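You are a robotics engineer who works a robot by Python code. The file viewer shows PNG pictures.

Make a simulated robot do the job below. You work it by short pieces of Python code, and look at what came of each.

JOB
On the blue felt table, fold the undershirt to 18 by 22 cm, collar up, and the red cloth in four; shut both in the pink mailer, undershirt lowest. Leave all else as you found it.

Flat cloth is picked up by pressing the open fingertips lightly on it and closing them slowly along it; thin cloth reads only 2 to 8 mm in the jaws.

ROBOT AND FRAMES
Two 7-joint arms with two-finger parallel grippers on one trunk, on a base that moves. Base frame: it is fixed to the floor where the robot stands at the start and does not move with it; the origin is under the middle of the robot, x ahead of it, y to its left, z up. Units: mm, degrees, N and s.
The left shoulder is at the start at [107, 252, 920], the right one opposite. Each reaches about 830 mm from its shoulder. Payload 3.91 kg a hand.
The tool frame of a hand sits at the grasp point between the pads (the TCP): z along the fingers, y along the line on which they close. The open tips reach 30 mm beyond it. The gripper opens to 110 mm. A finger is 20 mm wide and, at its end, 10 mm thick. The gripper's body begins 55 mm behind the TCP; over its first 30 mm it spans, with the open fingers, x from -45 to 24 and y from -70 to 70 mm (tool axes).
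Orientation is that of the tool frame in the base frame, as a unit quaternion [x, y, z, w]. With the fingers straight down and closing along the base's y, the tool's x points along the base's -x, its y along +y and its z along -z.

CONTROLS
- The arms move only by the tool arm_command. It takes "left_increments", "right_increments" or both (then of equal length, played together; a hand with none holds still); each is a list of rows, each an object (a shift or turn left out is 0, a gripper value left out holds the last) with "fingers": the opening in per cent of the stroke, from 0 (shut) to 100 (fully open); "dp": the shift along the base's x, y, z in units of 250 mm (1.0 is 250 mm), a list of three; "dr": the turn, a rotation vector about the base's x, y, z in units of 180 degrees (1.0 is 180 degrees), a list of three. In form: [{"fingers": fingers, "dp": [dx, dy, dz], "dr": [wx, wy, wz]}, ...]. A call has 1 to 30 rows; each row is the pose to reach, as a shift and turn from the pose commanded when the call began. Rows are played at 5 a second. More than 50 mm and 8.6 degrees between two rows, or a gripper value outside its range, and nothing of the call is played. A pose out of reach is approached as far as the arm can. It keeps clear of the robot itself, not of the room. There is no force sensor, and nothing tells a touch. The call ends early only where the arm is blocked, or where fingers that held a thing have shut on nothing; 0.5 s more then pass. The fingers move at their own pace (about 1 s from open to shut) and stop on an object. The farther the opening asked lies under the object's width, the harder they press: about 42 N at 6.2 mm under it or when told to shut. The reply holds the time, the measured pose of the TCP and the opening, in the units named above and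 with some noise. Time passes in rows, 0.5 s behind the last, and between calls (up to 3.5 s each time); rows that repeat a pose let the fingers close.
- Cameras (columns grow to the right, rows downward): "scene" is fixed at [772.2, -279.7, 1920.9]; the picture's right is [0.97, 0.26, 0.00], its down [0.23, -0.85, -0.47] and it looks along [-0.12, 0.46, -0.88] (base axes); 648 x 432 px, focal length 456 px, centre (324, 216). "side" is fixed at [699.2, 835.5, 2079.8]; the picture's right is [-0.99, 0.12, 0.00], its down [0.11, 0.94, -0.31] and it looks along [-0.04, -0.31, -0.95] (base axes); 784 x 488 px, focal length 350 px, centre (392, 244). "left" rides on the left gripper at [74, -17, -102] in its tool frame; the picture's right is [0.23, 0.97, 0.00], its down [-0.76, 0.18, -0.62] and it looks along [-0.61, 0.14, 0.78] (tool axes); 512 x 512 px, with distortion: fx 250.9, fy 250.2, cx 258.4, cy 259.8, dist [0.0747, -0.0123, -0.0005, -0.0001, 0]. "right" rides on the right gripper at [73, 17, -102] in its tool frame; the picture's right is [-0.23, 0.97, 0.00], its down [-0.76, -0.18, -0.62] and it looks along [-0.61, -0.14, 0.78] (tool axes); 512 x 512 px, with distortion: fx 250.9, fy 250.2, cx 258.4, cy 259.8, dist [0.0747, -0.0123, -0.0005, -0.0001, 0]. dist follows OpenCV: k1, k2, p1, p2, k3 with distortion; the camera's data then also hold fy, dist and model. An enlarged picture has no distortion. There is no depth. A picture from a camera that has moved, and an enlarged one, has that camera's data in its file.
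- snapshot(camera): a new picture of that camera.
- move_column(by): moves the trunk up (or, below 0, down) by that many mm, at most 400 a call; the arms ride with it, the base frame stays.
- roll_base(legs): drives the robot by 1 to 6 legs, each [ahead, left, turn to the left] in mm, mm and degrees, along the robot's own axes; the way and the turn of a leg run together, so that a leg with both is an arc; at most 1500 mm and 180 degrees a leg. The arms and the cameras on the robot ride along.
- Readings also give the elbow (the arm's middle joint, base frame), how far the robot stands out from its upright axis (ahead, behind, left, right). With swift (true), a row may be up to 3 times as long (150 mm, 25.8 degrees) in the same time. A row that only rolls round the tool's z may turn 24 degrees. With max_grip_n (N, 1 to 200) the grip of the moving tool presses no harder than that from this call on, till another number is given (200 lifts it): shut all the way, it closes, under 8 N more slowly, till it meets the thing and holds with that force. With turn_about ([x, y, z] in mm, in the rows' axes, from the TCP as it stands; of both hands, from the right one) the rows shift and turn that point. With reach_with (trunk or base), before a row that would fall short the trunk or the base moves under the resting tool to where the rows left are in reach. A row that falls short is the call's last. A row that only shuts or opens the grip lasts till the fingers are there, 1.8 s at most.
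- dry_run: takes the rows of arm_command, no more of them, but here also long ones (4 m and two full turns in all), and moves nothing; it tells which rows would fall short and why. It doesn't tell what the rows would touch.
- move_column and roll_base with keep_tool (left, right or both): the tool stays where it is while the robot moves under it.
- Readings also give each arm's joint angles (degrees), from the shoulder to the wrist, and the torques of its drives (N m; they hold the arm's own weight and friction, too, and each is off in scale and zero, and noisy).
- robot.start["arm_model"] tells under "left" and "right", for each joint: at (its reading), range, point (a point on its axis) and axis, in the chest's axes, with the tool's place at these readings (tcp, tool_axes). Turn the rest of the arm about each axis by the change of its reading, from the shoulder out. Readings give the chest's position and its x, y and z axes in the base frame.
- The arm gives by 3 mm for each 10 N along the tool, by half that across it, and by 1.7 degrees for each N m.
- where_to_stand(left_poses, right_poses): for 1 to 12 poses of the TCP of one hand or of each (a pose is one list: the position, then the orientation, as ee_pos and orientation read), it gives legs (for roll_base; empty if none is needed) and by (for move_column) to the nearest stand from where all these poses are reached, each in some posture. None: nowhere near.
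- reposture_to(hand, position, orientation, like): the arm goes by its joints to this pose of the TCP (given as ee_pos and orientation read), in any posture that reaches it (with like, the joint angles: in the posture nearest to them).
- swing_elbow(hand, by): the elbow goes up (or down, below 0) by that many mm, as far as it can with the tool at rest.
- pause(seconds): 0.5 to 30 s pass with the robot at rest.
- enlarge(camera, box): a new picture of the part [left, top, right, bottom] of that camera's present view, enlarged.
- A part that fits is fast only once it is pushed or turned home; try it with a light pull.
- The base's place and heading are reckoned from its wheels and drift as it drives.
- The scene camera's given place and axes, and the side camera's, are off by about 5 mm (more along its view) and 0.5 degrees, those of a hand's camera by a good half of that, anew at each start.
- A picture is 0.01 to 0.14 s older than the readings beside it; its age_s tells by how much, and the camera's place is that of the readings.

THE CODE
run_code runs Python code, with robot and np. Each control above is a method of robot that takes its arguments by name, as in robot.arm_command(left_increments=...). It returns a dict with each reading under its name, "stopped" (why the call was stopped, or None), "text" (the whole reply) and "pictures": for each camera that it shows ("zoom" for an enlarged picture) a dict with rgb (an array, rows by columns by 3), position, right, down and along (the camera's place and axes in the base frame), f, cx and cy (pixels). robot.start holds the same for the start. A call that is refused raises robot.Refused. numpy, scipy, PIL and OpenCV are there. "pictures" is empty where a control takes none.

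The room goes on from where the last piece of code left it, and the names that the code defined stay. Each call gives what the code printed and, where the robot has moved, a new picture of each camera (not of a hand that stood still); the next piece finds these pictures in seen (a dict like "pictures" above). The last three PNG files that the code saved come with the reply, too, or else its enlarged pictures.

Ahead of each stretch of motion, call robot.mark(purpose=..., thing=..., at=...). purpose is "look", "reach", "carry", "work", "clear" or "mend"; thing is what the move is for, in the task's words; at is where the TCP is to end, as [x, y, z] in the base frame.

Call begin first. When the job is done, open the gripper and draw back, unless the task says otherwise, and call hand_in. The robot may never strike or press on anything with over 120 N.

Request:
begin()

```text
The code runs in /workdir/runs/start0.
clock: 0.0
left_ee_pos: [491.4, 221.5, 1018.9]
left_orientation: [0.003, 1.0, 0.002, 0.001]
left_finger_gap: 110.0
left_joint angles: [161.6, 40.6, -82.2, 93.6, 117.7, -115.4, 60.6]
left_joint torques: [16.22, -0.79, 3.73, -2.88, -0.09, -0.12, 0.08]
left_elbow: [337.1, 445.9, 1064.7]
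right_ee_pos: [550.2, -219.3, 1004.4]
right_orientation: [0.003, 1.0, 0.0, 0.002]
right_finger_gap: 110.0
right_joint angles: [163.8, 35.6, -93.1, 82.2, 115.6, -109.6, 50.6]
right_joint torques: [16.15, -2.86, 7.0, -3.58, 0.11, 0.09, 0.02]
right_elbow: [346.8, -420.8, 1078.9]
trunk travel left (down, up): [-181.0, 333.0]
robot x, y, heading: [-0.4, 2.4, 0.1]
stands out: [600.0, 320.0, 520.0, 490.0]
chest position: [91.3, -0.1, 932.9]
chest axes: [[0.7649, 0.0, -0.6441], [0.0, 1.0, 0.0], [0.6441, 0.0, 0.7649]]
at 0 s; pictures: scene, right, left, side
```

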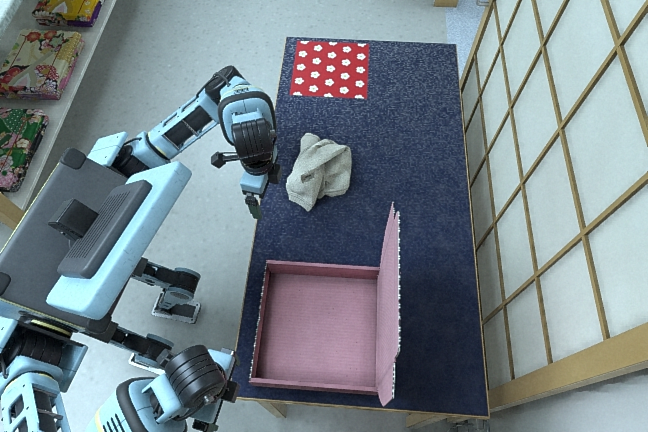

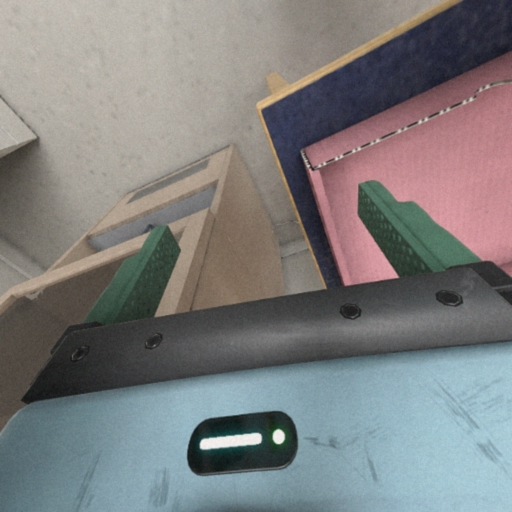

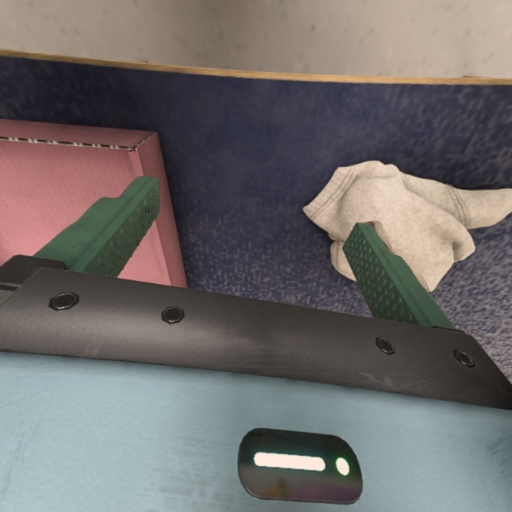

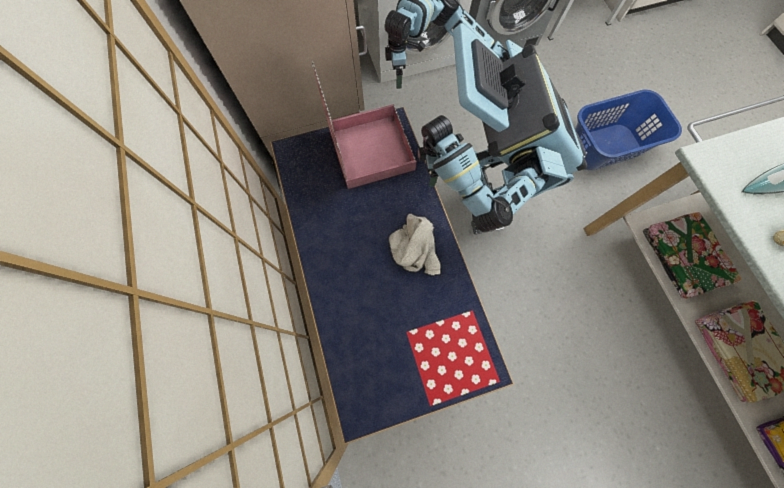

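```python
import numpy as np, cv2, json
from PIL import Image
print(robot.start.keys())
print(robot.start['text'] if 'text' in robot.start else '')
print(json.dumps(robot.start['arm_model'], default=lambda o: np.array(o).tolist())[:3000])
for k,p in robot.start['pictures'].items():
    print(k, {a:(b if a!='rgb' else b.shape) for a,b in p.items()})
r=robot.enlarge(camera='scene', box=[270,110,380,220])
r=robot.enlarge(camera='side', box=[375,200,460,285])
r=robot.enlarge(camera='scene', box=[220,190,440,420])
print({a:(b if a!='rgb' else b.shape) for a,b in r['pictures']['zoom'].items()})
```

```text
dict_keys(['stopped', 'text', 'clock', 'left_ee_pos', 'left_orientation', 'left_finger_gap', 'left_joint angles', 'left_joint torques', 'left_elbow', 'right_ee_pos', 'right_orientation', 'right_finger_gap', 'right_joint angles', 'right_joint torques', 'right_elbow', 'trunk travel left (down, up)', 'robot x, y, heading', 'stands out', 'chest position', 'chest axes', 'pictures', 'arm_model'])
clock: 0.0
left_ee_pos: [491.4, 221.5, 1018.9]
left_orientation: [0.003, 1.0, 0.002, 0.001]
left_finger_gap: 110.0
left_joint angles: [161.6, 40.6, -82.2, 93.6, 117.7, -115.4, 60.6]
left_joint torques: [16.22, -0.79, 3.73, -2.88, -0.09, -0.12, 0.08]
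left_elbow: [337.1, 445.9, 1064.7]
right_ee_pos: [550.2, -219.3, 1004.4]
right_orientation: [0.003, 1.0, 0.0, 0.002]
right_finger_gap: 110.0
right_joint angles: [163.8, 35.6, -93.1, 82.2, 115.6, -109.6, 50.6]
right_joint torques: [16.15, -2.86, 7.0, -3.58, 0.11, 0.09, 0.02]
right_elbow: [346.8, -420.8, 1078.9]
trunk travel left (down, up): [-181.0, 333.0]
robot x, y, heading: [-0.4, 2.4, 0.1]
stands out: [600.0, 320.0, 520.0, 490.0]
chest position: [91.3, -0.1, 932.9]
chest axes: [[0.7649, 0.0, -0.6441], [0.0, 1.0, 0.0], [0.6441, 0.0, 0.7649]]
{"left": {"at": [161.57, 40.61, -82.22, 93.64, 117.71, -115.36, 60.64], "range": [[-66.0, 170.0], [-23.0, 147.0], [-147.0, 147.0], [2.0, 144.0], [-164.0, 164.0], [-115.0, 115.0], [-172.0, 172.0]], "point": [[20.0, 182.0, 0.0], [20.0, 252.0, 0.0], [44.0, 317.0, 71.9], [102.1, 446.0, 259.3], [115.3, 386.3, 341.9], [127.9, 220.8, 468.8], [163.4, 221.0, 426.8]], "axis": [[0.0, -1.0, 0.0], [-0.9487, 0.0, 0.3161], [-0.24, -0.6509, -0.7202], [0.9679, -0.1028, -0.2295], [-0.0599, 0.792, -0.6076], [-0.6663, -0.485, -0.5665], [-0.646, -0.0042, 0.7633]], "slides": [false, false, false, false, false, false, false], "tcp": [250.6, 221.6, 323.8], "tool_axes": [[-0.7634, 0.0061, -0.646], [0.002, 1.0, 0.0071], [0.646, 0.0042, -0.7633]]}, "right": {"at": [163.82, 35.6, -93.1, 82.17, 115.6, -109.61, 50.56], "range": [[-66.0, 170.0], [-23.0, 147.0], [-147.0, 147.0], [2.0, 144.0], [-164.0, 164.0], [-115.0, 115.0], [-172.0, 172.0]], "point": [[20.0, -182.0, 0.0], [20.0, -252.0, 0.0], [42.6, -310.1, 78.0], [101.8, -421.4, 276.2], [131.5, -370.7, 360.5], [182.2, -219.2, 495.2], [217.8, -219.3, 453.2]], "axis": [[0.0, -1.0, 0.0], [0.9604, 0.0, -0.2786], [0.2265, -0.5821, 0.781], [-0.9503, 0.0439, 0.3084], [0.2427, 0.7251, 0.6445], [0.5867, -0.6388, 0.4977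], [0.6463, -0.0009, -0.7631]], "slides": [false, false, false, false, false, false, false], "tcp": [305.0, -219.4, 350.2], "tool_axes": [[-0.763, 0.0046, -0.6463], [0.0041, 1.0, 0.0023], [0.6463, -0.0009, -0.7631]]}}
scene {'position': array([ 772.2, -279.7, 1920.9]), 'right': array([0.9667, 0.256 , 0.    ]), 'down': array([ 0.2253, -0.8509, -0.4745]), 'along': array([-0.1215,  0.4587, -0.8802]), 'f': 455.7, 'cx': 324.0, 'cy': 216.0, 'age_s': 0.13, 'rgb': (432, 648, 3)}
right {'position': array([ 476.3, -202.3, 1106.6]), 'right': array([ 2.313e-01,  9.729e-01, -2.000e-04]), 'down': array([ 0.7596, -0.1805,  0.6249]), 'along': array([ 0.608 , -0.1447, -0.7807]), 'f': 250.9, 'cx': 258.4, 'cy': 259.8, 'fy': 250.2, 'dist': array([ 0.0747, -0.0123, -0.0005, -0.0001,  0.    ]), 'model': 'radial', 'age_s': 0.113, 'rgb': (512, 512, 3)}
left {'position': array([ 416.5,  202.5, 1121.1]), 'right': array([-0.2217,  0.9751,  0.0037]), 'down': array([0.7615, 0.1708, 0.6253]), 'along': array([ 0.609 ,  0.1415, -0.7804]), 'f': 250.9, 'cx': 258.4, 'cy': 259.8, 'fy': 250.2, 'dist': array([ 0.0747, -0.0123, -0.0005, -0.0001,  0.    ]), 'model': 'radial', 'age_s': 0.109, 'rgb': (512, 512, 3)}
side {'position': array([ 699.2,  835.5, 2079.8]), 'right': array([-0.993 ,  0.1181,  0.    ]), 'down': array([ 0.1122,  0.9432, -0.3127]), 'along': array([-0.0369, -0.3105, -0.9499]), 'f': 350.3, 'cx': 392.0, 'cy': 244.0, 'age_s': 0.102, 'rgb': (488, 784, 3)}
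{'position': array([ 772.2, -279.7, 1920.9]), 'right': array([0.9667, 0.256 , 0.    ]), 'down': array([ 0.2253, -0.8509, -0.4745]), 'along': array([-0.1215,  0.4587, -0.8802]), 'f': 855.9, 'cx': 312.7, 'cy': 48.8, 'age_s': 0.13, 'rgb': (432, 648, 3)}
at 0 s; pictures: 002_zoom.png, 003_zoom.png, 004_zoom.png
```

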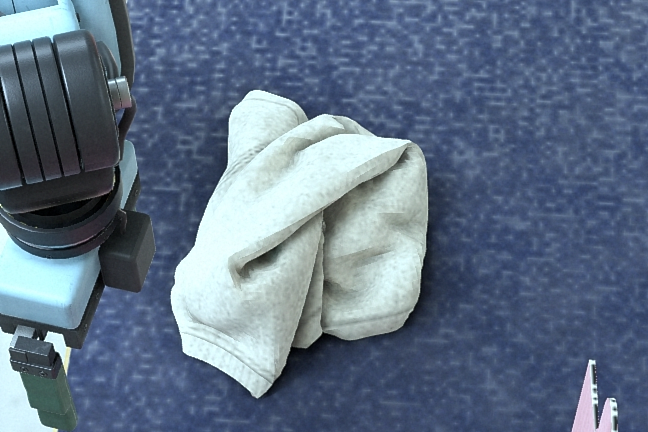

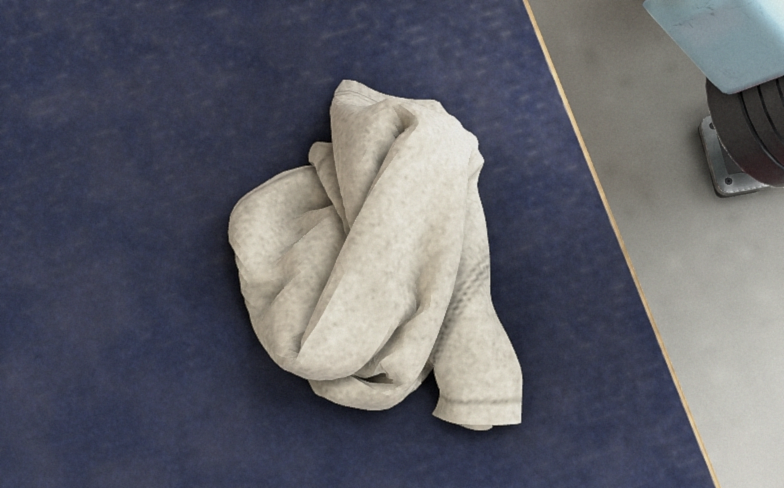

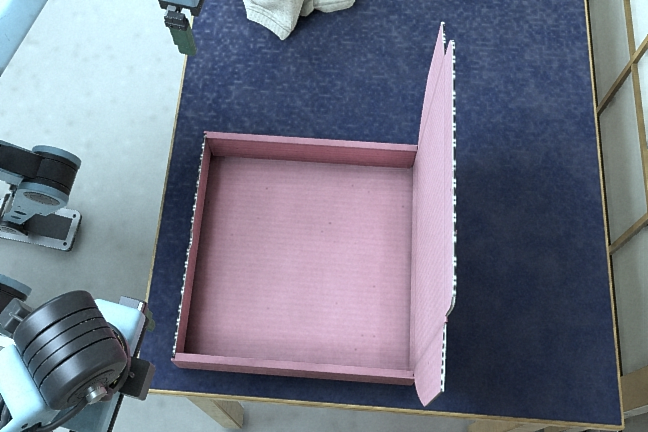

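```python
from scipy.spatial.transform import Rotation as Rot, Slerp
def ray(p,u,v):
    fx=p['f']; fy=p.get('fy',fx)
    if 'dist' in p and p['dist'] is not None:
        K=np.array([[fx,0,p['cx']],[0,fy,p['cy']],[0,0,1.]])
        x,y=cv2.undistortPoints(np.array([[[u,v]]],float),K,np.array(p['dist'],float))[0,0]
    else:
        x=(u-p['cx'])/fx; y=(v-p['cy'])/fy
    d=np.array(p['along'])+x*np.array(p['right'])+y*np.array(p['down'])
    return np.array(p['position'],float), d/np.linalg.norm(d)
def onz(p,u,v,z):
    o,d=ray(p,u,v); return o+d*(z-o[2])/d[2]
def proj(p,P):
    P=np.atleast_2d(np.array(P,float))-p['position']
    X=np.stack([P@p['right'],P@p['down'],P@p['along']],1)
    x=X[:,0]/X[:,2]; y=X[:,1]/X[:,2]
    fx=p['f']; fy=p.get('fy',fx)
    if 'dist' in p and p['dist'] is not None:
        k1,k2,p1,p2,k3=p['dist']; r2=x*x+y*y
        s=1+k1*r2+k2*r2**2+k3*r2**3
        x,y=x*s+2*p1*x*y+p2*(r2+2*x*x), y*s+p1*(r2+2*y*y)+2*p2*x*y
    return np.stack([p['cx']+fx*x,p['cy']+fy*y],1)
def tri(*obs):
    A=np.zeros((3,3));b=np.zeros(3);R=[]
    for p,u,v in obs:
        o,d=ray(p,u,v);M=np.eye(3)-np.outer(d,d);A+=M;b+=M@o;R.append((o,M))
    X=np.linalg.solve(A,b)
    return X.round(1),[round(float(np.linalg.norm(M@(X-o))),1) for o,M in R]
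def zoom(cam,box):
    return robot.enlarge(camera=cam,box=[int(round(b)) for b in box])['pictures']['zoom']
def save(p,name):
    Image.fromarray(p['rgb'] if isinstance(p,dict) else p).save(name)
S0=robot.start['pictures']
z1=zoom('side',[300,50,430,200]); z2=zoom('side',[390,295,520,420]); z3=zoom('scene',[275,25,395,110])
```

```text
at 0 s; pictures: 005_zoom.png, 006_zoom.png, 007_zoom.png
```

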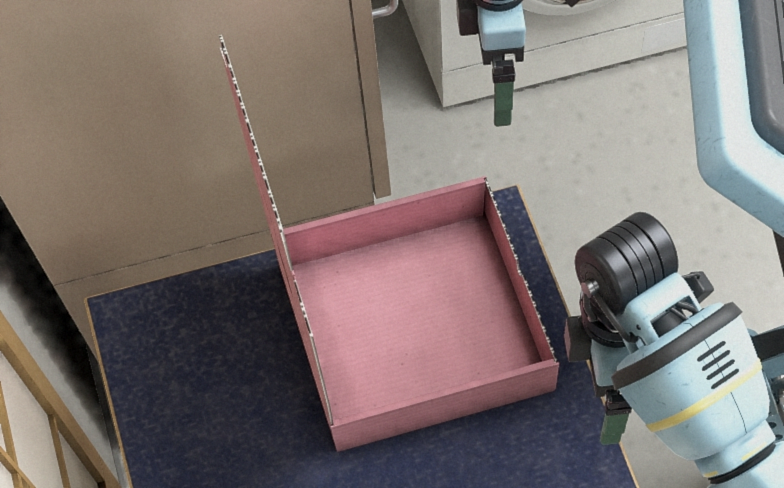

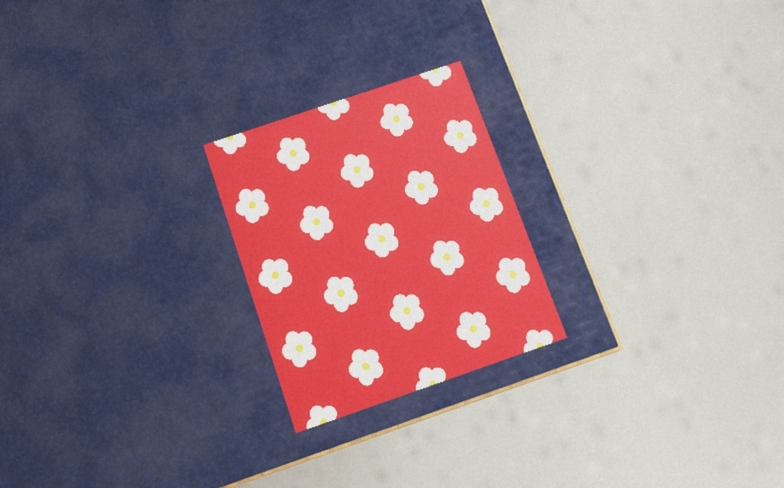

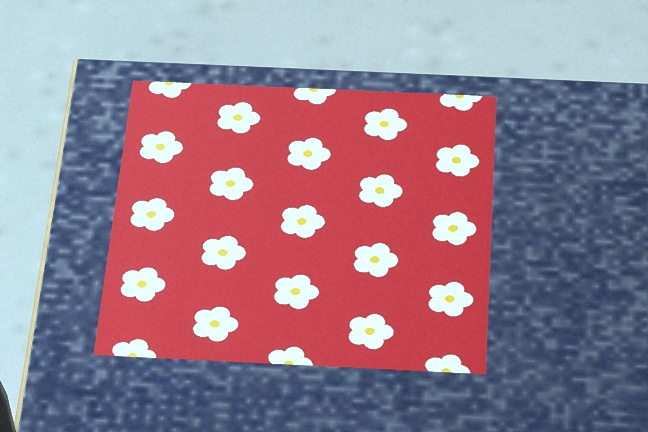

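```python
# red cloth corners: scene zoom z3 / side zoom z2
for a,b in [((133,81),(567,338)),((496,97),(296,433)),((486,374),(204,145)),((94,354),(461,61)),((76,60),(620,348)),((302,221),(381,239))]:
    print(tri((z3,*a),(z2,*b)))
zb=zoom('scene',[220,190,440,420])
print('box')
for a,b in [((205,132),(557,362)),((174,362),(486,178)),((417,146),(333,427)),((414,378),(283,228)),((186,352),(485,215))]:
    print(tri((zb,*a),(z1,*b)))
sc=S0['scene'];sd=S0['side']
for a,b in [((287,37),(512,384)),((456,44),(345,442)),((489,416),(272,141)),((233,397),(403,107))]:
    print('table',tri((sc,*a),(sd,*b)))
z4=zoom('scene',[360,190,420,300]); z5=zoom('scene',[360,320,420,420]); z6=zoom('scene',[235,245,305,405])
```

```text
(array([347.8, 949.8, 807.8]), [2.5, 2.5])
(array([592.9, 996.3, 809.3]), [2.7, 2.7])
(array([639.2, 751.4, 807.6]), [2.8, 2.8])
(array([393.9, 704.8, 807. ]), [2.6, 2.6])
(array([302.6, 963.5, 804.5]), [2.2, 2.2])
(array([493.8, 850.1, 808.5]), [2.3, 2.3])
box
(array([519.9, 110.4, 869.8]), [1.2, 1.2])
(array([ 573.4, -173.6,  862.7]), [2.3, 2.3])
(array([796.2, 164.2, 866.5]), [0.7, 0.7])
(array([ 843.2, -120.5,  872.5]), [7.5, 7.5])
(array([ 576. , -153.9,  815.7]), [1.4, 1.4])
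table (array([306.7, 962.4, 805.1]), [1.4, 1.4])
table (array([ 883.5, 1068.2,  813.5]), [4.7, 4.7])
table (array([1103.9,  -97.7,  806.4]), [3.4, 3.4])
table (array([ 531.3, -207.1,  801.2]), [5.0, 5.0])
at 0 s; pictures: 009_zoom.png, 010_zoom.png, 011_zoom.png
```

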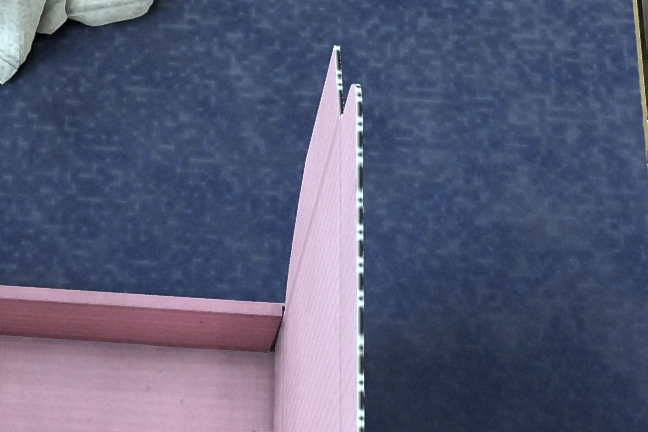

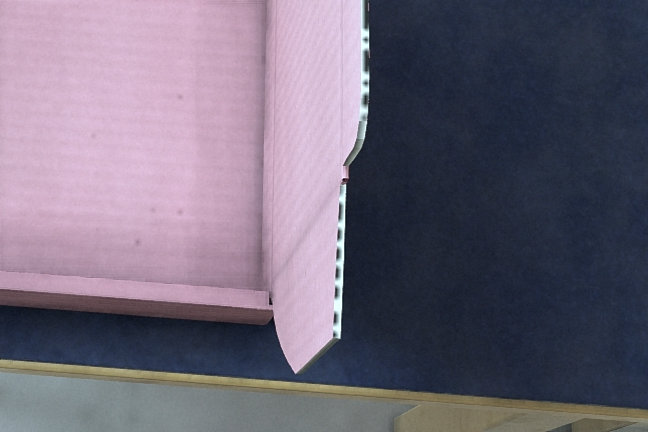

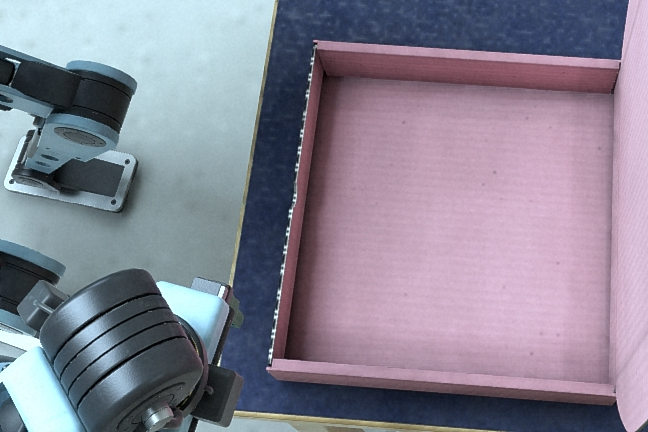

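```python
za=zoom('scene',[280,128,360,216]); zs=zoom('side',[385,208,447,280]); zl=zoom('left',[290,130,511,310])
```

```text
at 0 s; pictures: 012_zoom.png, 013_zoom.png, 014_zoom.png
```

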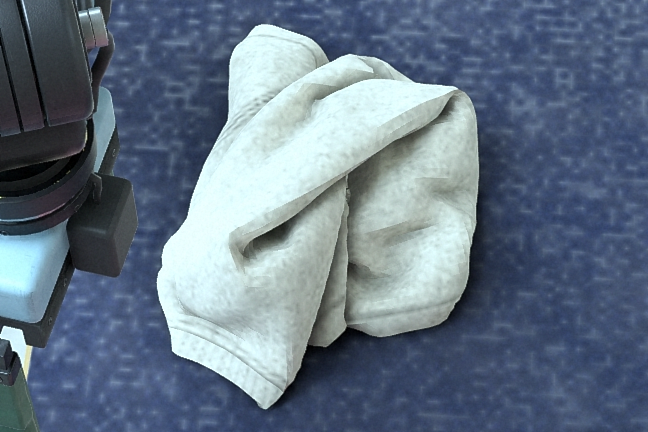

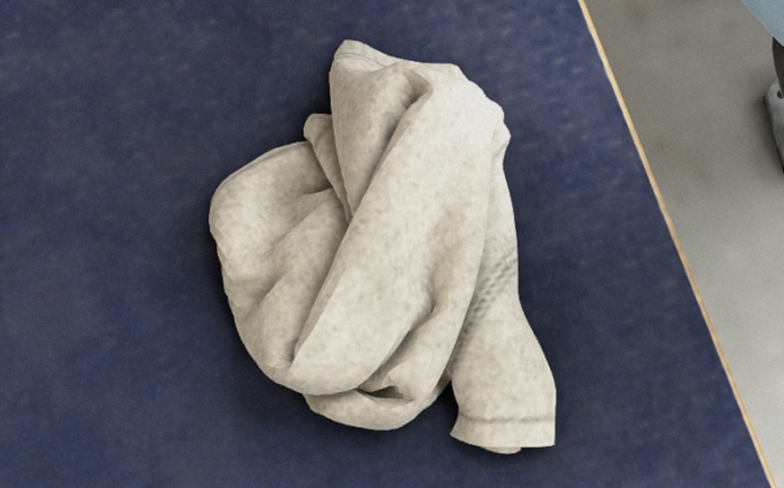

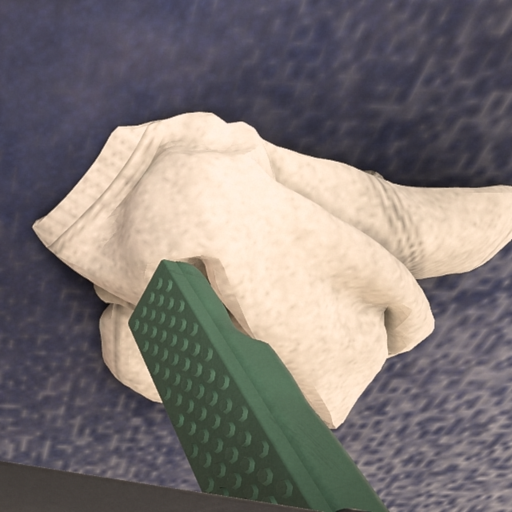

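```python
print('hem corner',tri((za,267,409),(zs,347,41),(zl,33,227)))
print('hem other',tri((za,172,350),(zl,118,127)), tri((za,172,350),(zs,455,65)))
print('cuff',tri((za,256,26),(zs,555,445)), tri((za,326,58),(zs,452,434)))
print('tip fold',tri((za,457,88),(zs,293,362),(zl,335,428)))
print('pocket',tri((za,238,240),(zs,425,80),(zl,205,260)))
TH=np.radians(10.85); EU=np.array([np.cos(TH),np.sin(TH),0]); EV=np.array([-np.sin(TH),np.cos(TH),0]); EZ=np.array([0,0,1.])
O=np.array([530.,-207.,0]); ZT=805.
def W(u,v,z=ZT): return O+EU*u+EV*v+EZ*z
def T(P):
    P=np.array(P,float)-O; return np.array([P@EU,P@EV,P[2]]).round(1)
def ortho(p,u0,u1,v0,v1,z=ZT,s=1.0,grid=50):
    # picture: up = +u (away from robot), left = +v
    w=int((v1-v0)*s);h=int((u1-u0)*s)
    vv,uu=np.meshgrid(v1-(np.arange(w)+.5)/s,u1-(np.arange(h)+.5)/s)
    P=O+uu.reshape(-1,1)*EU+vv.reshape(-1,1)*EV+EZ*z
    q=proj(p,P).reshape(h,w,2).astype(np.float32)-0.5
    im=cv2.remap(np.ascontiguousarray(p['rgb']),q[...,0],q[...,1],cv2.INTER_CUBIC)
    if grid:
        ov=im.copy()
        for u in range(int(np.ceil(u0/grid))*grid,int(u1)+1,grid):
            y=int((u1-u)*s); cv2.line(ov,(0,y),(w,y),(255,255,0),1)
        for v in range(int(np.ceil(v0/grid))*grid,int(v1)+1,grid):
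            x=int((v1-v)*s); cv2.line(ov,(x,0),(x,h),(255,255,0),1)
        im=cv2.addWeighted(im,.75,ov,.25,0)
        for u in range(int(np.ceil(u0/grid))*grid,int(u1)+1,grid):
            cv2.putText(im,str(u),(2,int((u1-u)*s)-2),0,.4,(0,255,0),1)
        for v in range(int(np.ceil(v0/grid))*grid,int(v1)+1,grid):
            cv2.putText(im,str(v),(int((v1-v)*s)+2,12),0,.4,(0,255,0),1)
    return im
save(np.vstack([ortho(sc,-30,620,-30,1220,s=.8,grid=100),ortho(sd,-30,620,-30,1220,s=.8,grid=100)]),'o1.png')
save(np.hstack([ortho(za,20,340,430,800,z=825,s=2),ortho(zs,20,340,430,800,z=825,s=2)]),'o2.png')
for P in [[347.8,949.8,807],[592.9,996.3,807],[639.2,751.4,807],[393.9,704.8,807],[519.9,110.4,869.8],[573.4,-173.6,862],[796.2,164.2,866],[0,0,0]]: print(T(P))
```

```text
hem corner (array([567.7, 303.6, 800.6]), [5.1, 2.1, 3.7])
hem other (array([504.3, 332.9, 790.2]), [3.3, 3.3]) (array([508.2, 327. , 807.7]), [0.9, 0.9])
cuff (array([490.8, 558.6, 817.4]), [3.1, 3.1]) (array([542.4, 545.5, 817.5]), [0.0, 0.0])
tip fold (array([627.8, 508.6, 859.6]), [4.9, 2.9, 3.0])
pocket (array([535. , 363.9, 873.7]), [6.4, 3.5, 5.6])
[  38.8 1170.4  807. ]
[ 288.3 1169.9  807. ]
[287.7 920.7 807. ]
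[ 38.  921.1 807. ]
[ 49.8 313.6 869.8]
[ 48.9  24.6 862. ]
[331.3 314.5 866. ]
[-481.6  303.1    0. ]
at 0 s; pictures: o1.png, o2.png
```

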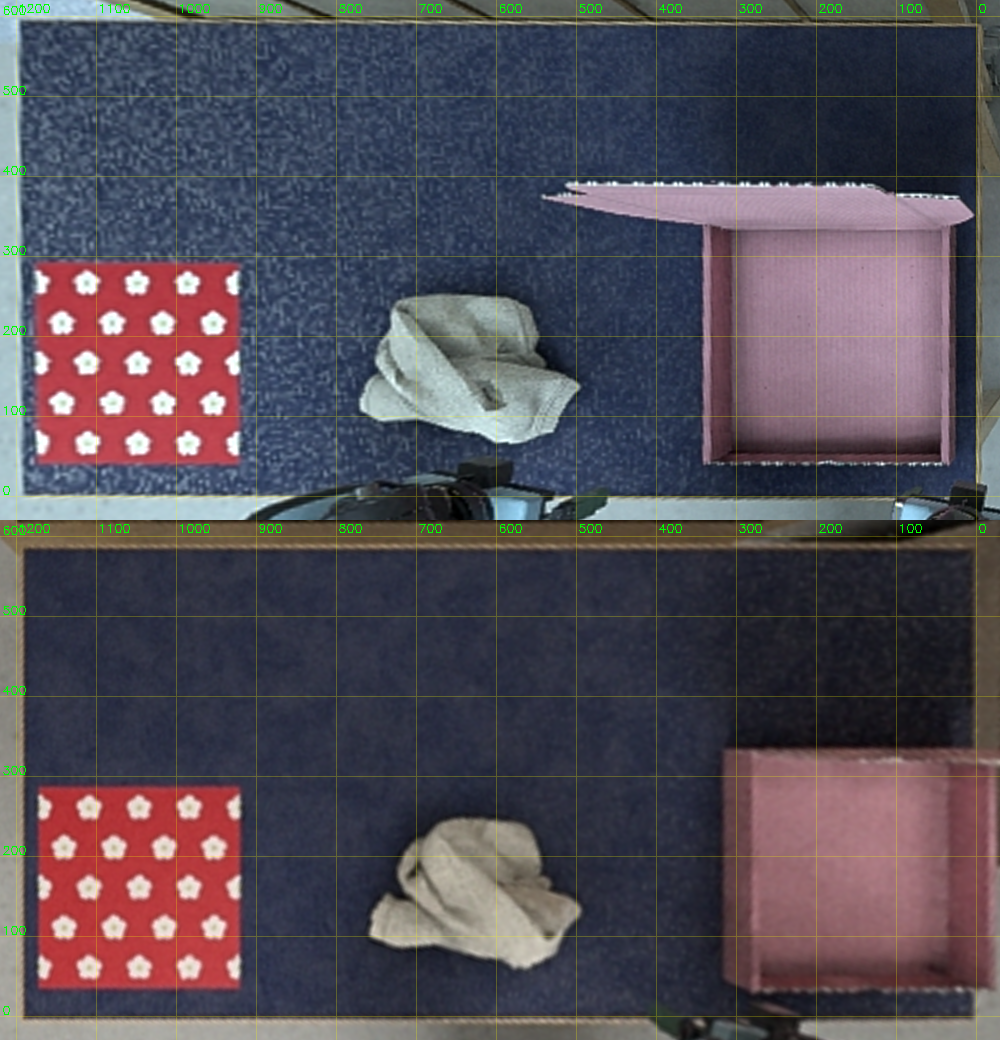

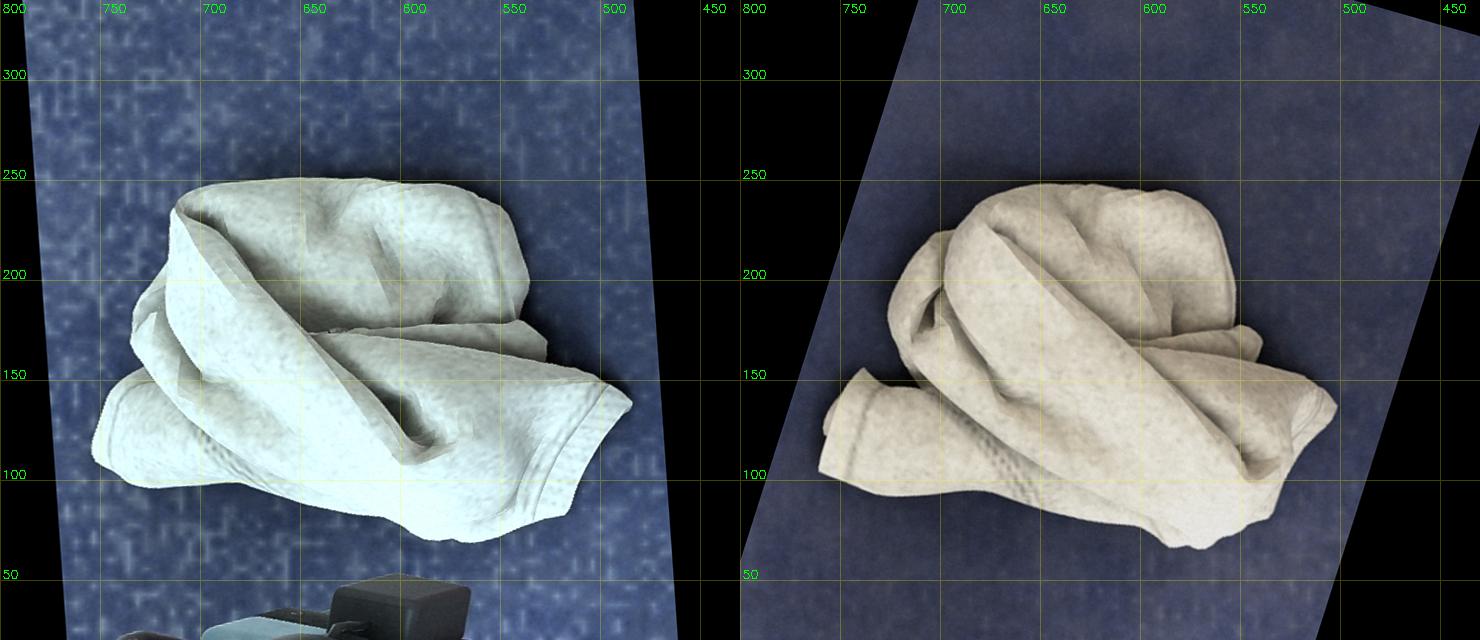

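```python
zr1=zoom('scene',[0,120,270,400]); zr2=zoom('side',[380,0,620,245])
def Rt(yaw=0,pitch=0,roll=0):
    # fingers down, closing along table v at yaw=0. yaw about z; pitch>0 tips fingers away from robot (+u); roll>0 tips fingers to the left (+v); both in table axes
    R0=Rot.from_quat([0,1,0,0])
    return Rot.from_rotvec([0,0,TH])*Rot.from_euler('x',roll,degrees=True)*Rot.from_euler('y',-pitch,degrees=True)*Rot.from_euler('z',yaw,degrees=True)*R0
def pose(u,v,z,**k): return list(W(u,v,z))+list(Rt(**k).as_quat())
print(Rt(pitch=20).as_matrix()[:,2], Rt(roll=20).as_matrix()[:,2])
for umax in (300,400,480):
    L=[pose(60,780,835),pose(umax,780,835),pose(150,800,1250),pose(umax-50,780,1050),pose(200,600,835)]
    R=[pose(60,480,835),pose(umax,480,835),pose(150,460,1250),pose(umax-50,480,1050),pose(200,660,835)]
    r=robot.where_to_stand(left_poses=L,right_poses=R); print(umax,r['text'])
```

```text
[ 0.33590597  0.06438134 -0.93969262] [-0.06438134  0.33590597 -0.93969262]
300 legs: [[300.0, 300.0, 0.0], [0.0, 0.0, 15.0]]
by: 300.0
400 legs: [[300.0, 375.0, 0.0], [0.0, 0.0, 15.0]]
by: 300.0
480 legs: None
by: None
at 0 s; pictures: scene, side, 015_zoom.png, 016_zoom.png
```

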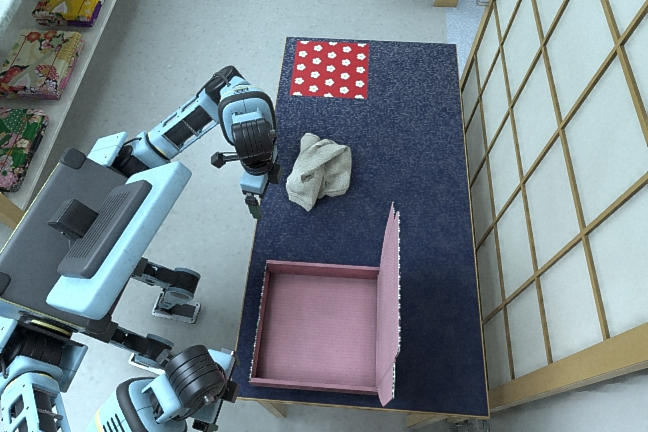

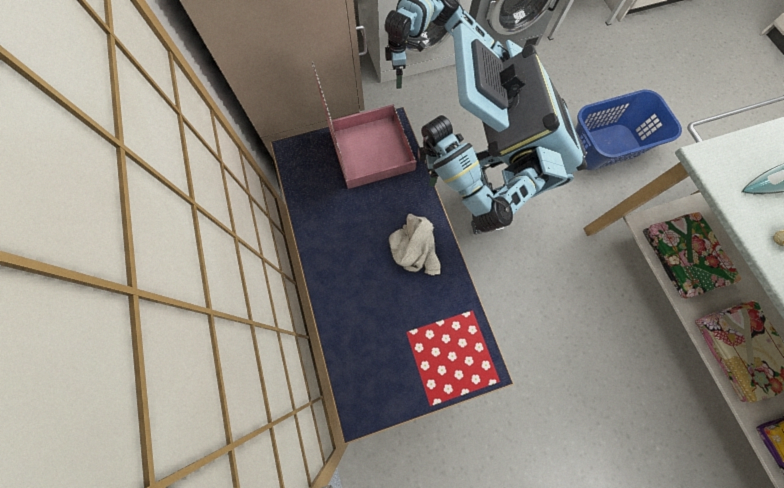

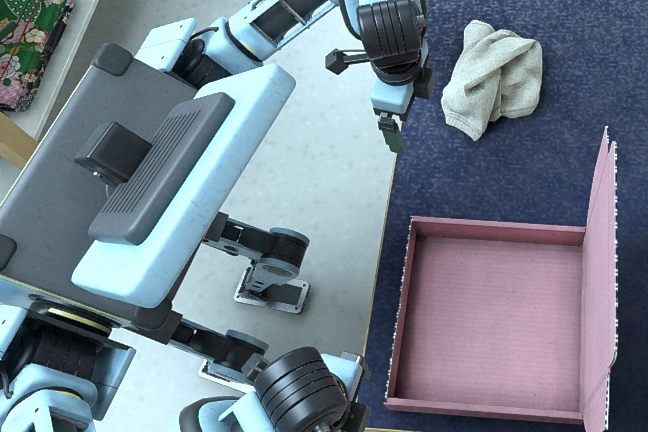

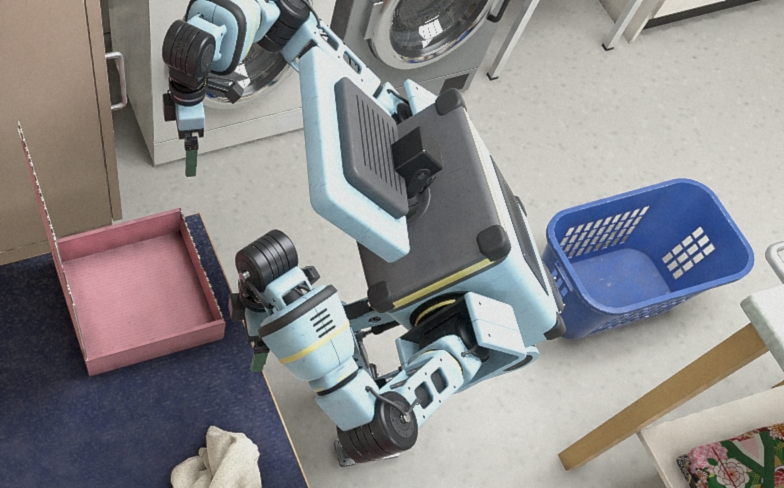

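```python
from scipy.optimize import least_squares
AM=robot.start['arm_model']
def fk_chest(h,q):
    m=AM[h]; R=np.eye(3); t=np.zeros(3); pts=[]
    for i in range(7):
        a=np.array(m['axis'][i],float); a/=np.linalg.norm(a); p=np.array(m['point'][i],float)
        pts.append(R@p+t)
        Ri=Rot.from_rotvec(a*np.radians(q[i]-m['at'][i])).as_matrix()
        t=R@(p-Ri@p)+t; R=R@Ri
    return R@np.array(m['tcp'])+t, R@np.array(m['tool_axes']).T, np.array(pts)
def fk(h,q,cp,ca):
    p,R,pts=fk_chest(h,q); C=np.array(ca).T
    return C@p+cp, C@R, pts@C.T+cp
st=robot.start
print(fk('left',st['left_joint angles'],np.array(st['chest position']),st['chest axes'])[:2])
def ik(h,P,Rm,cp,ca,q0=None,margin=3,wq=0.002):
    m=AM[h]; rg=np.array(m['range']); lo=rg[:,0]+margin; hi=rg[:,1]-margin
    if q0 is None: q0=m['at']
    q0=np.clip(np.array(q0,float),lo+.1,hi-.1)
    def f(q):
        p,R,_=fk(h,q,cp,ca)
        return np.concatenate([p-P,Rot.from_matrix(R@Rm.T).as_rotvec()*200,wq*(q-q0)])
    s=least_squares(f,q0,bounds=(lo,hi),max_nfev=60)
    return s.x,np.linalg.norm(s.fun[:6])
def chest_guess(ub,vb,z,bow,x):
    Rm=(Rot.from_rotvec([0,0,TH])*Rot.from_euler('y',bow,degrees=True)).as_matrix()
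    return W(ub+x,vb,z),Rm.T
for (z,bow,x) in [(1083,22,55),(1183,10,25)]:
    cp,ca=chest_guess(-200,630,z,bow,x)
    print(z,bow)
    for zz,pt in [(835,0),(1000,0),(1200,0),(1250,45)]:
        row=[]
        for u in (0,50,150,250,350,400,450,500):
            q,e=ik('left',W(u,760,zz),Rt(pitch=pt).as_matrix(),cp,ca,q0=[60,50,-50,90,60,-60,40])
            row.append(round(e))
        print(zz,pt,row)
print('lid',tri((z4,357,84),(z1,283,240))) 
zl1=zoom('side',[300,50,360,125]); zl2=zoom('side',[305,105,365,195])
```

```text
(array([ 491.5438764 ,  221.60071284, 1019.53840838]), array([[-1.0000098 ,  0.00645112,  0.00296079],
       [ 0.00645062,  0.99999721,  0.00433901],
       [-0.00289405,  0.00428554, -0.99993488]]))
1083 22
835 0 [65, 37, 0, 0, 0, 0, 0, 0]
1000 0 [49, 22, 0, 0, 0, 0, 0, 4]
1200 0 [0, 0, 0, 0, 0, 0, 19, 52]
1250 45 [13, 0, 0, 0, 0, 0, 0, 0]
1183 10
835 0 [16, 0, 0, 0, 0, 0, 0, 31]
1000 0 [54, 23, 0, 0, 0, 0, 0, 17]
1200 0 [0, 0, 0, 0, 0, 0, 7, 41]
1250 45 [25, 17, 0, 0, 0, 0, 0, 0]
lid (array([ 800.6,  144.9, 1190.8]), [0.0, 0.0])
at 0 s; pictures: 021_zoom.png, 022_zoom.png
```

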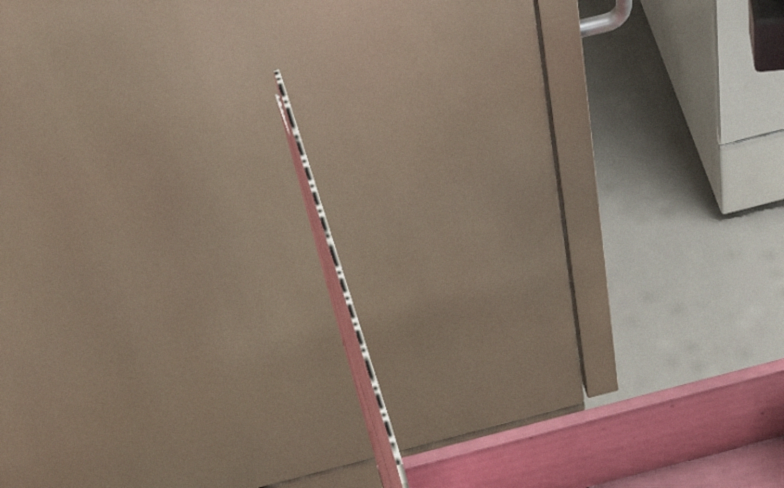

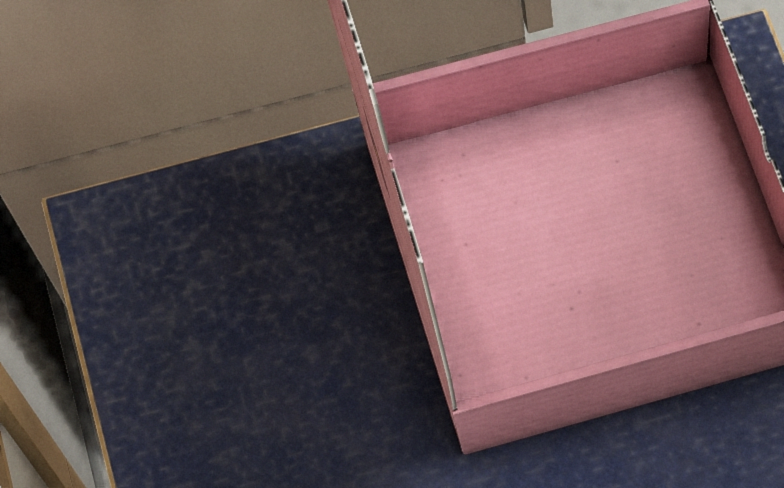

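```python
def show(r,full=False):
    global last
    last=r
    print('t',r.get('clock'),'stopped:',r.get('stopped'))
    for h in('left','right'):
        print(h,'T',T(r[h+'_ee_pos']),'gap',r[h+'_finger_gap'],'q',r[h+'_joint angles'],'elb',T(r[h+'_elbow']))
    print('base',r['robot x, y, heading'],'chest',T(r['chest position']),'bow',round(np.degrees(np.arcsin(-r['chest axes'][0][2])),1),r['trunk travel left (down, up)'])
    if full: print(r['text'])
robot.mark(purpose='reach',thing='undershirt',at=list(W(130,560,1000)))
r=robot.move_column(by=230); show(r,True)
```

```text
t 3.4 stopped: None
left T [  43.3  428.2 1247.5] gap 110.0 q [146.8, 36.1, -85.7, 82.9, 113.8, -114.8, 52.8] elb [-102.1  662.1 1299. ]
right T [  18.4  -16.5 1232.6] gap 110.0 q [141.8, 29.4, -84.3, 68.7, 105.8, -115.1, 44.2] elb [-227.9 -141.8 1284.8]
base [-0.3, 2.4, 0.1] chest [-439.   295.  1157.2] bow 25.7 [-411.0, 103.0]
clock: 3.4
left_ee_pos: [491.9, 221.7, 1247.5]
left_orientation: [0.003, 1.0, 0.003, 0.0]
left_finger_gap: 110.0
left_joint angles: [146.8, 36.1, -85.7, 82.9, 113.8, -114.8, 52.8]
left_joint torques: [17.89, -0.39, 4.17, -2.55, -0.05, -0.3, 0.09]
left_elbow: [305.1, 424.0, 1299.0]
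right_ee_pos: [551.2, -219.7, 1232.6]
right_orientation: [0.003, 1.0, 0.0, 0.0]
right_finger_gap: 110.0
right_joint angles: [141.8, 29.4, -84.3, 68.7, 105.8, -115.1, 44.2]
right_joint torques: [18.42, -2.54, 7.02, -2.54, 0.16, -0.01, 0.03]
right_elbow: [332.9, -389.2, 1284.8]
trunk travel left (down, up): [-411.0, 103.0]
robot x, y, heading: [-0.3, 2.4, 0.1]
stands out: [600.0, 290.0, 500.0, 460.0]
chest position: [43.3, 0.1, 1157.2]
chest axes: [[0.9013, 0.0, -0.4332], [0.0, 1.0, 0.0], [0.4332, 0.0, 0.9013]]
at 3 s; pictures: scene, right, left, side
```

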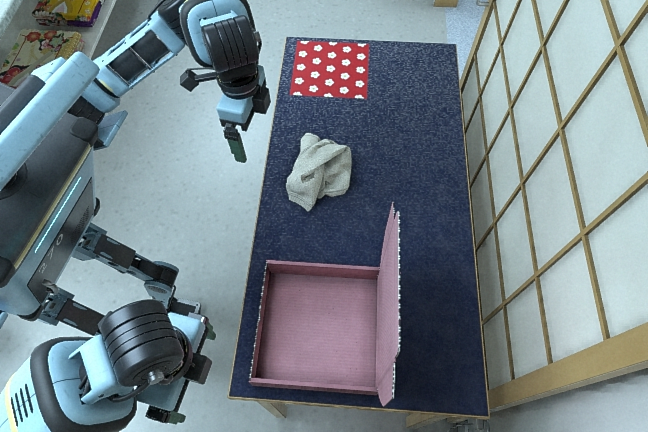

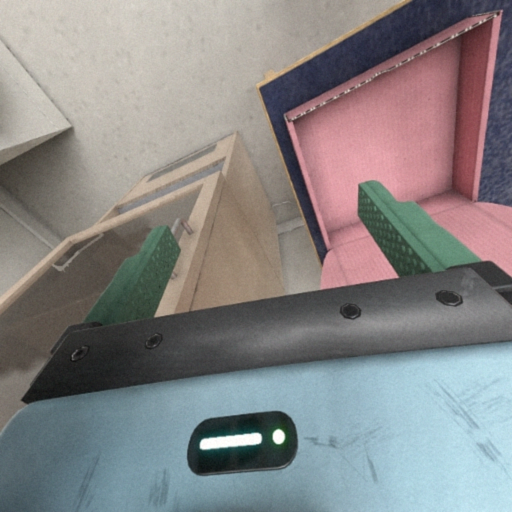

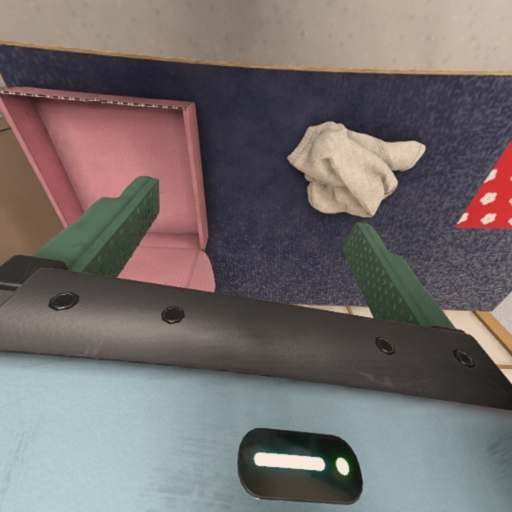

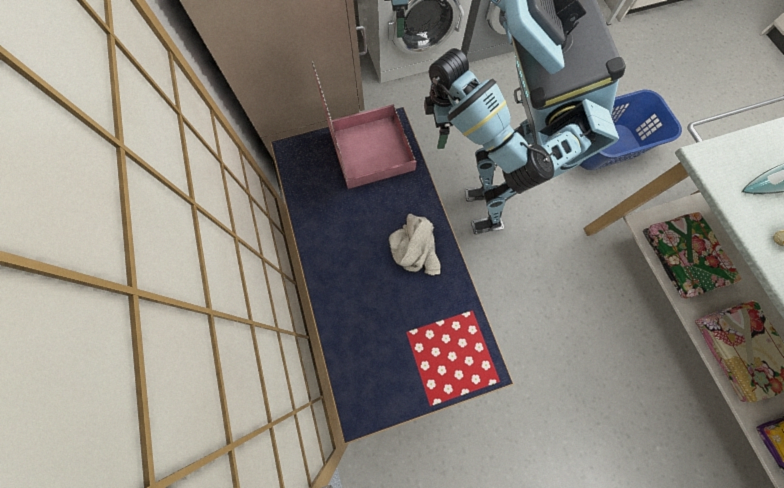

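```python
H1={k:seen[k] for k in seen}
b1=zoom('left',[0,70,230,300]); b2=zoom('right',[270,0,511,290]); b3=zoom('left',[275,100,435,235])
cp0=np.array(last['chest position']); ca0=np.array(last['chest axes'])
for ub in (-240,-200):
    cp,ca=chest_guess(ub,630,1157,25.7,43)
    print(ub)
    for zz,pt in [(835,0),(1000,0),(1200,0),(1250,45)]:
        row=[]
        for u in (0,50,150,250,350,400,450,500):
            q,e=ik('left',W(u,740,zz),Rt(pitch=pt).as_matrix(),cp,ca,q0=[90,40,-60,90,90,-90,40])
            row.append(round(e))
        print(zz,pt,row)
```

```text
-240
835 0 [9, 0, 0, 0, 0, 0, 10, 46]
1000 0 [29, 0, 0, 0, 0, 0, 2, 38]
1200 0 [0, 0, 0, 0, 0, 0, 34, 67]
1250 45 [0, 0, 0, 0, 0, 0, 0, 0]
-200
835 0 [29, 4, 0, 0, 0, 0, 0, 17]
1000 0 [50, 23, 0, 0, 0, 0, 0, 10]
1200 0 [0, 0, 0, 0, 0, 0, 7, 41]
1250 45 [0, 0, 0, 0, 0, 0, 0, 0]
at 3 s; pictures: 025_zoom.png, 026_zoom.png, 027_zoom.png
```

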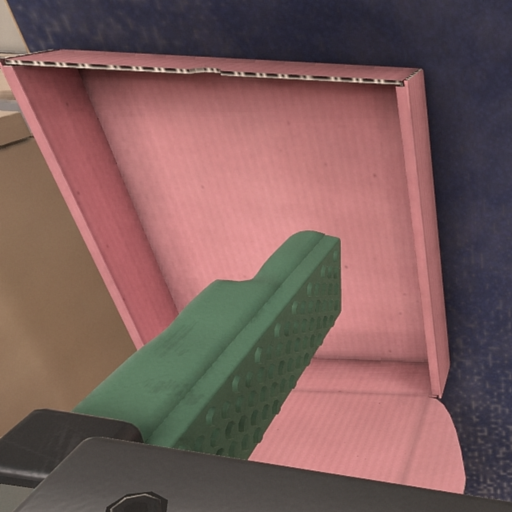

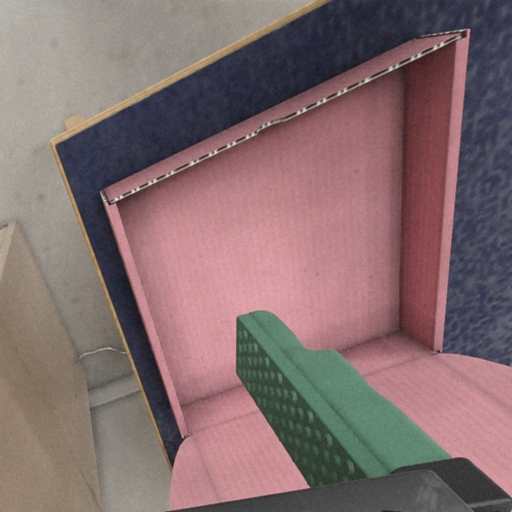

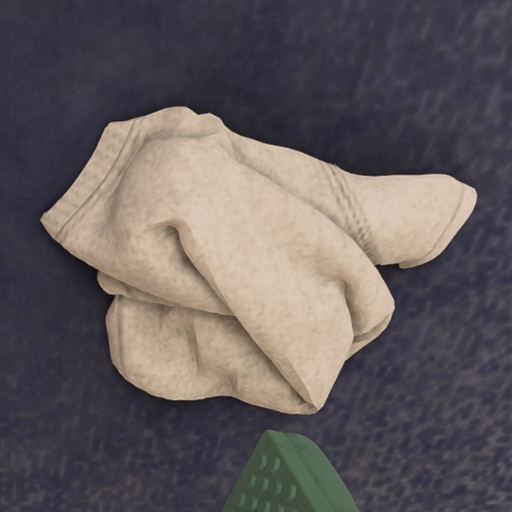

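```python
def leg_to(cur,tgt):
    x,y,h=cur; X,Y,Hh=tgt; th=np.radians(Hh-h); d=np.array([X-x,Y-y])
    a=-np.radians(h)-th/2; d=np.array([[np.cos(a),-np.sin(a)],[np.sin(a),np.cos(a)]])@d
    if abs(th)>1e-6: d/=np.sin(th/2)/(th/2)
    return [round(float(d[0]),1),round(float(d[1]),1),round(float(Hh-h),2)]
cur=last['robot x, y, heading']
mid=list(W(-330,600)[:2])+[10.85]; end=list(W(-220,630)[:2])+[10.85]
legs=[leg_to(cur,mid),leg_to(mid,end)]; print(legs)
r=robot.roll_base(legs=legs); show(r,True)
```

```text
[[123.3, 307.9, 10.75], [110.0, 30.0, 0.0]]
t 8.1 stopped: None
left T [ 274.9  846.9 1249.4] gap 110.0 q [146.9, 36.0, -85.6, 82.8, 113.8, -114.9, 52.7] elb [  90.4 1049.7 1299. ]
right T [ 330.8  405.6 1234.8] gap 110.0 q [141.9, 29.4, -84.3, 68.6, 105.8, -115.1, 44.2] elb [ 112.5  237.  1286.2]
base [193.8, 367.1, 10.5] chest [-175.5  628.2 1157.3] bow 25.6 [-411.0, 103.0]
clock: 8.1
left_ee_pos: [640.6, 676.5, 1249.4]
left_orientation: [-0.089, 0.996, 0.002, 0.001]
left_finger_gap: 110.0
left_joint angles: [146.9, 36.0, -85.6, 82.8, 113.8, -114.9, 52.7]
left_joint torques: [17.84, -0.64, 3.77, -2.25, -0.16, -0.15, 0.11]
left_elbow: [421.2, 841.0, 1299.0]
right_ee_pos: [778.5, 253.6, 1234.8]
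right_orientation: [-0.089, 0.996, 0.0, 0.001]
right_finger_gap: 110.0
right_joint angles: [141.9, 29.4, -84.3, 68.6, 105.8, -115.1, 44.2]
right_joint torques: [18.13, -2.26, 6.67, -2.07, 0.1, 0.13, 0.01]
right_elbow: [595.9, 46.9, 1286.2]
trunk travel left (down, up): [-411.0, 103.0]
robot x, y, heading: [193.8, 367.1, 10.5]
stands out: [600.0, 290.0, 500.0, 460.0]
chest position: [239.4, 376.9, 1157.3]
chest axes: [[0.8867, 0.1636, -0.4323], [-0.1814, 0.9834, 0.0], [0.4252, 0.0784, 0.9017]]
at 8 s; pictures: scene, right, left, side
```

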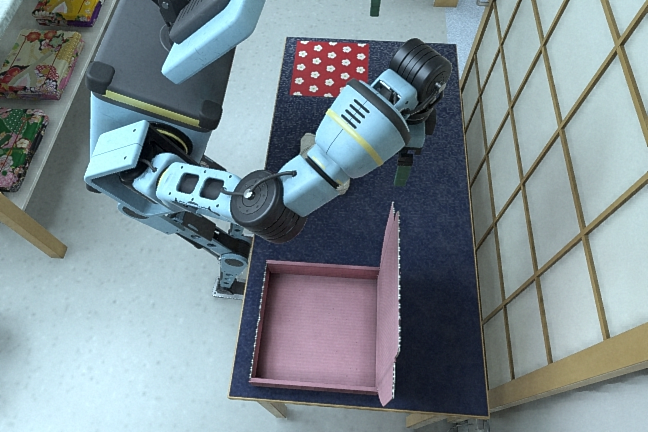

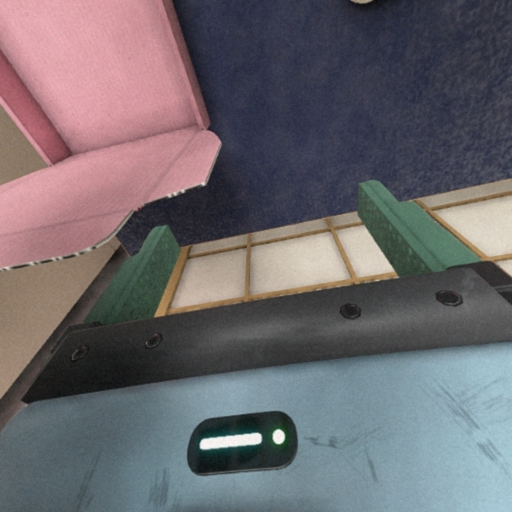

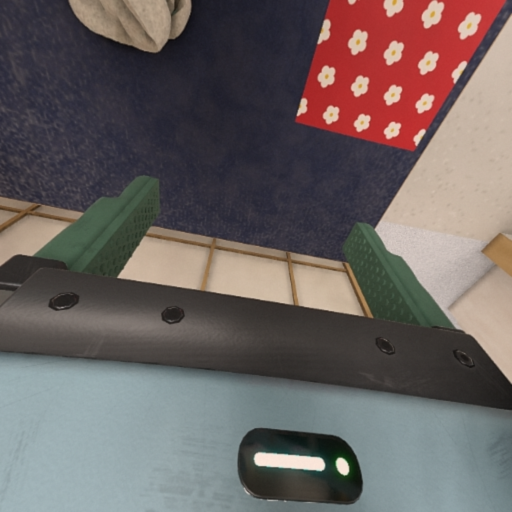

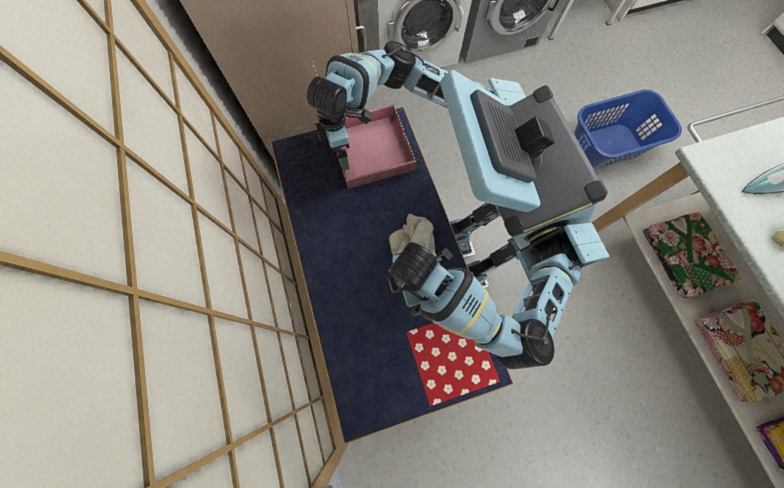

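```python
H2={k:seen[k] for k in seen}
c1=zoom('left',[280,0,511,170]); c2=zoom('right',[0,60,250,290])
save(np.hstack([ortho(H2['left'],0,400,850,1230,z=806,s=1.6),ortho(sd,0,400,850,1230,z=806,s=1.6)]),'o1.png')
save(c1,'c1.png');save(c2,'c2.png')
for (u,v) in [(296,122),(415,151)]: print(T(onz(H2['left'],u,v,806)))
print(T(onz(H1['left'],457,226,806)))
```

```text
[280.9 922.3 806. ]
[ 283.1 1172.7  806. ]
[278.7 919.  806. ]
at 8 s; pictures: o1.png, c1.png, c2.png
```

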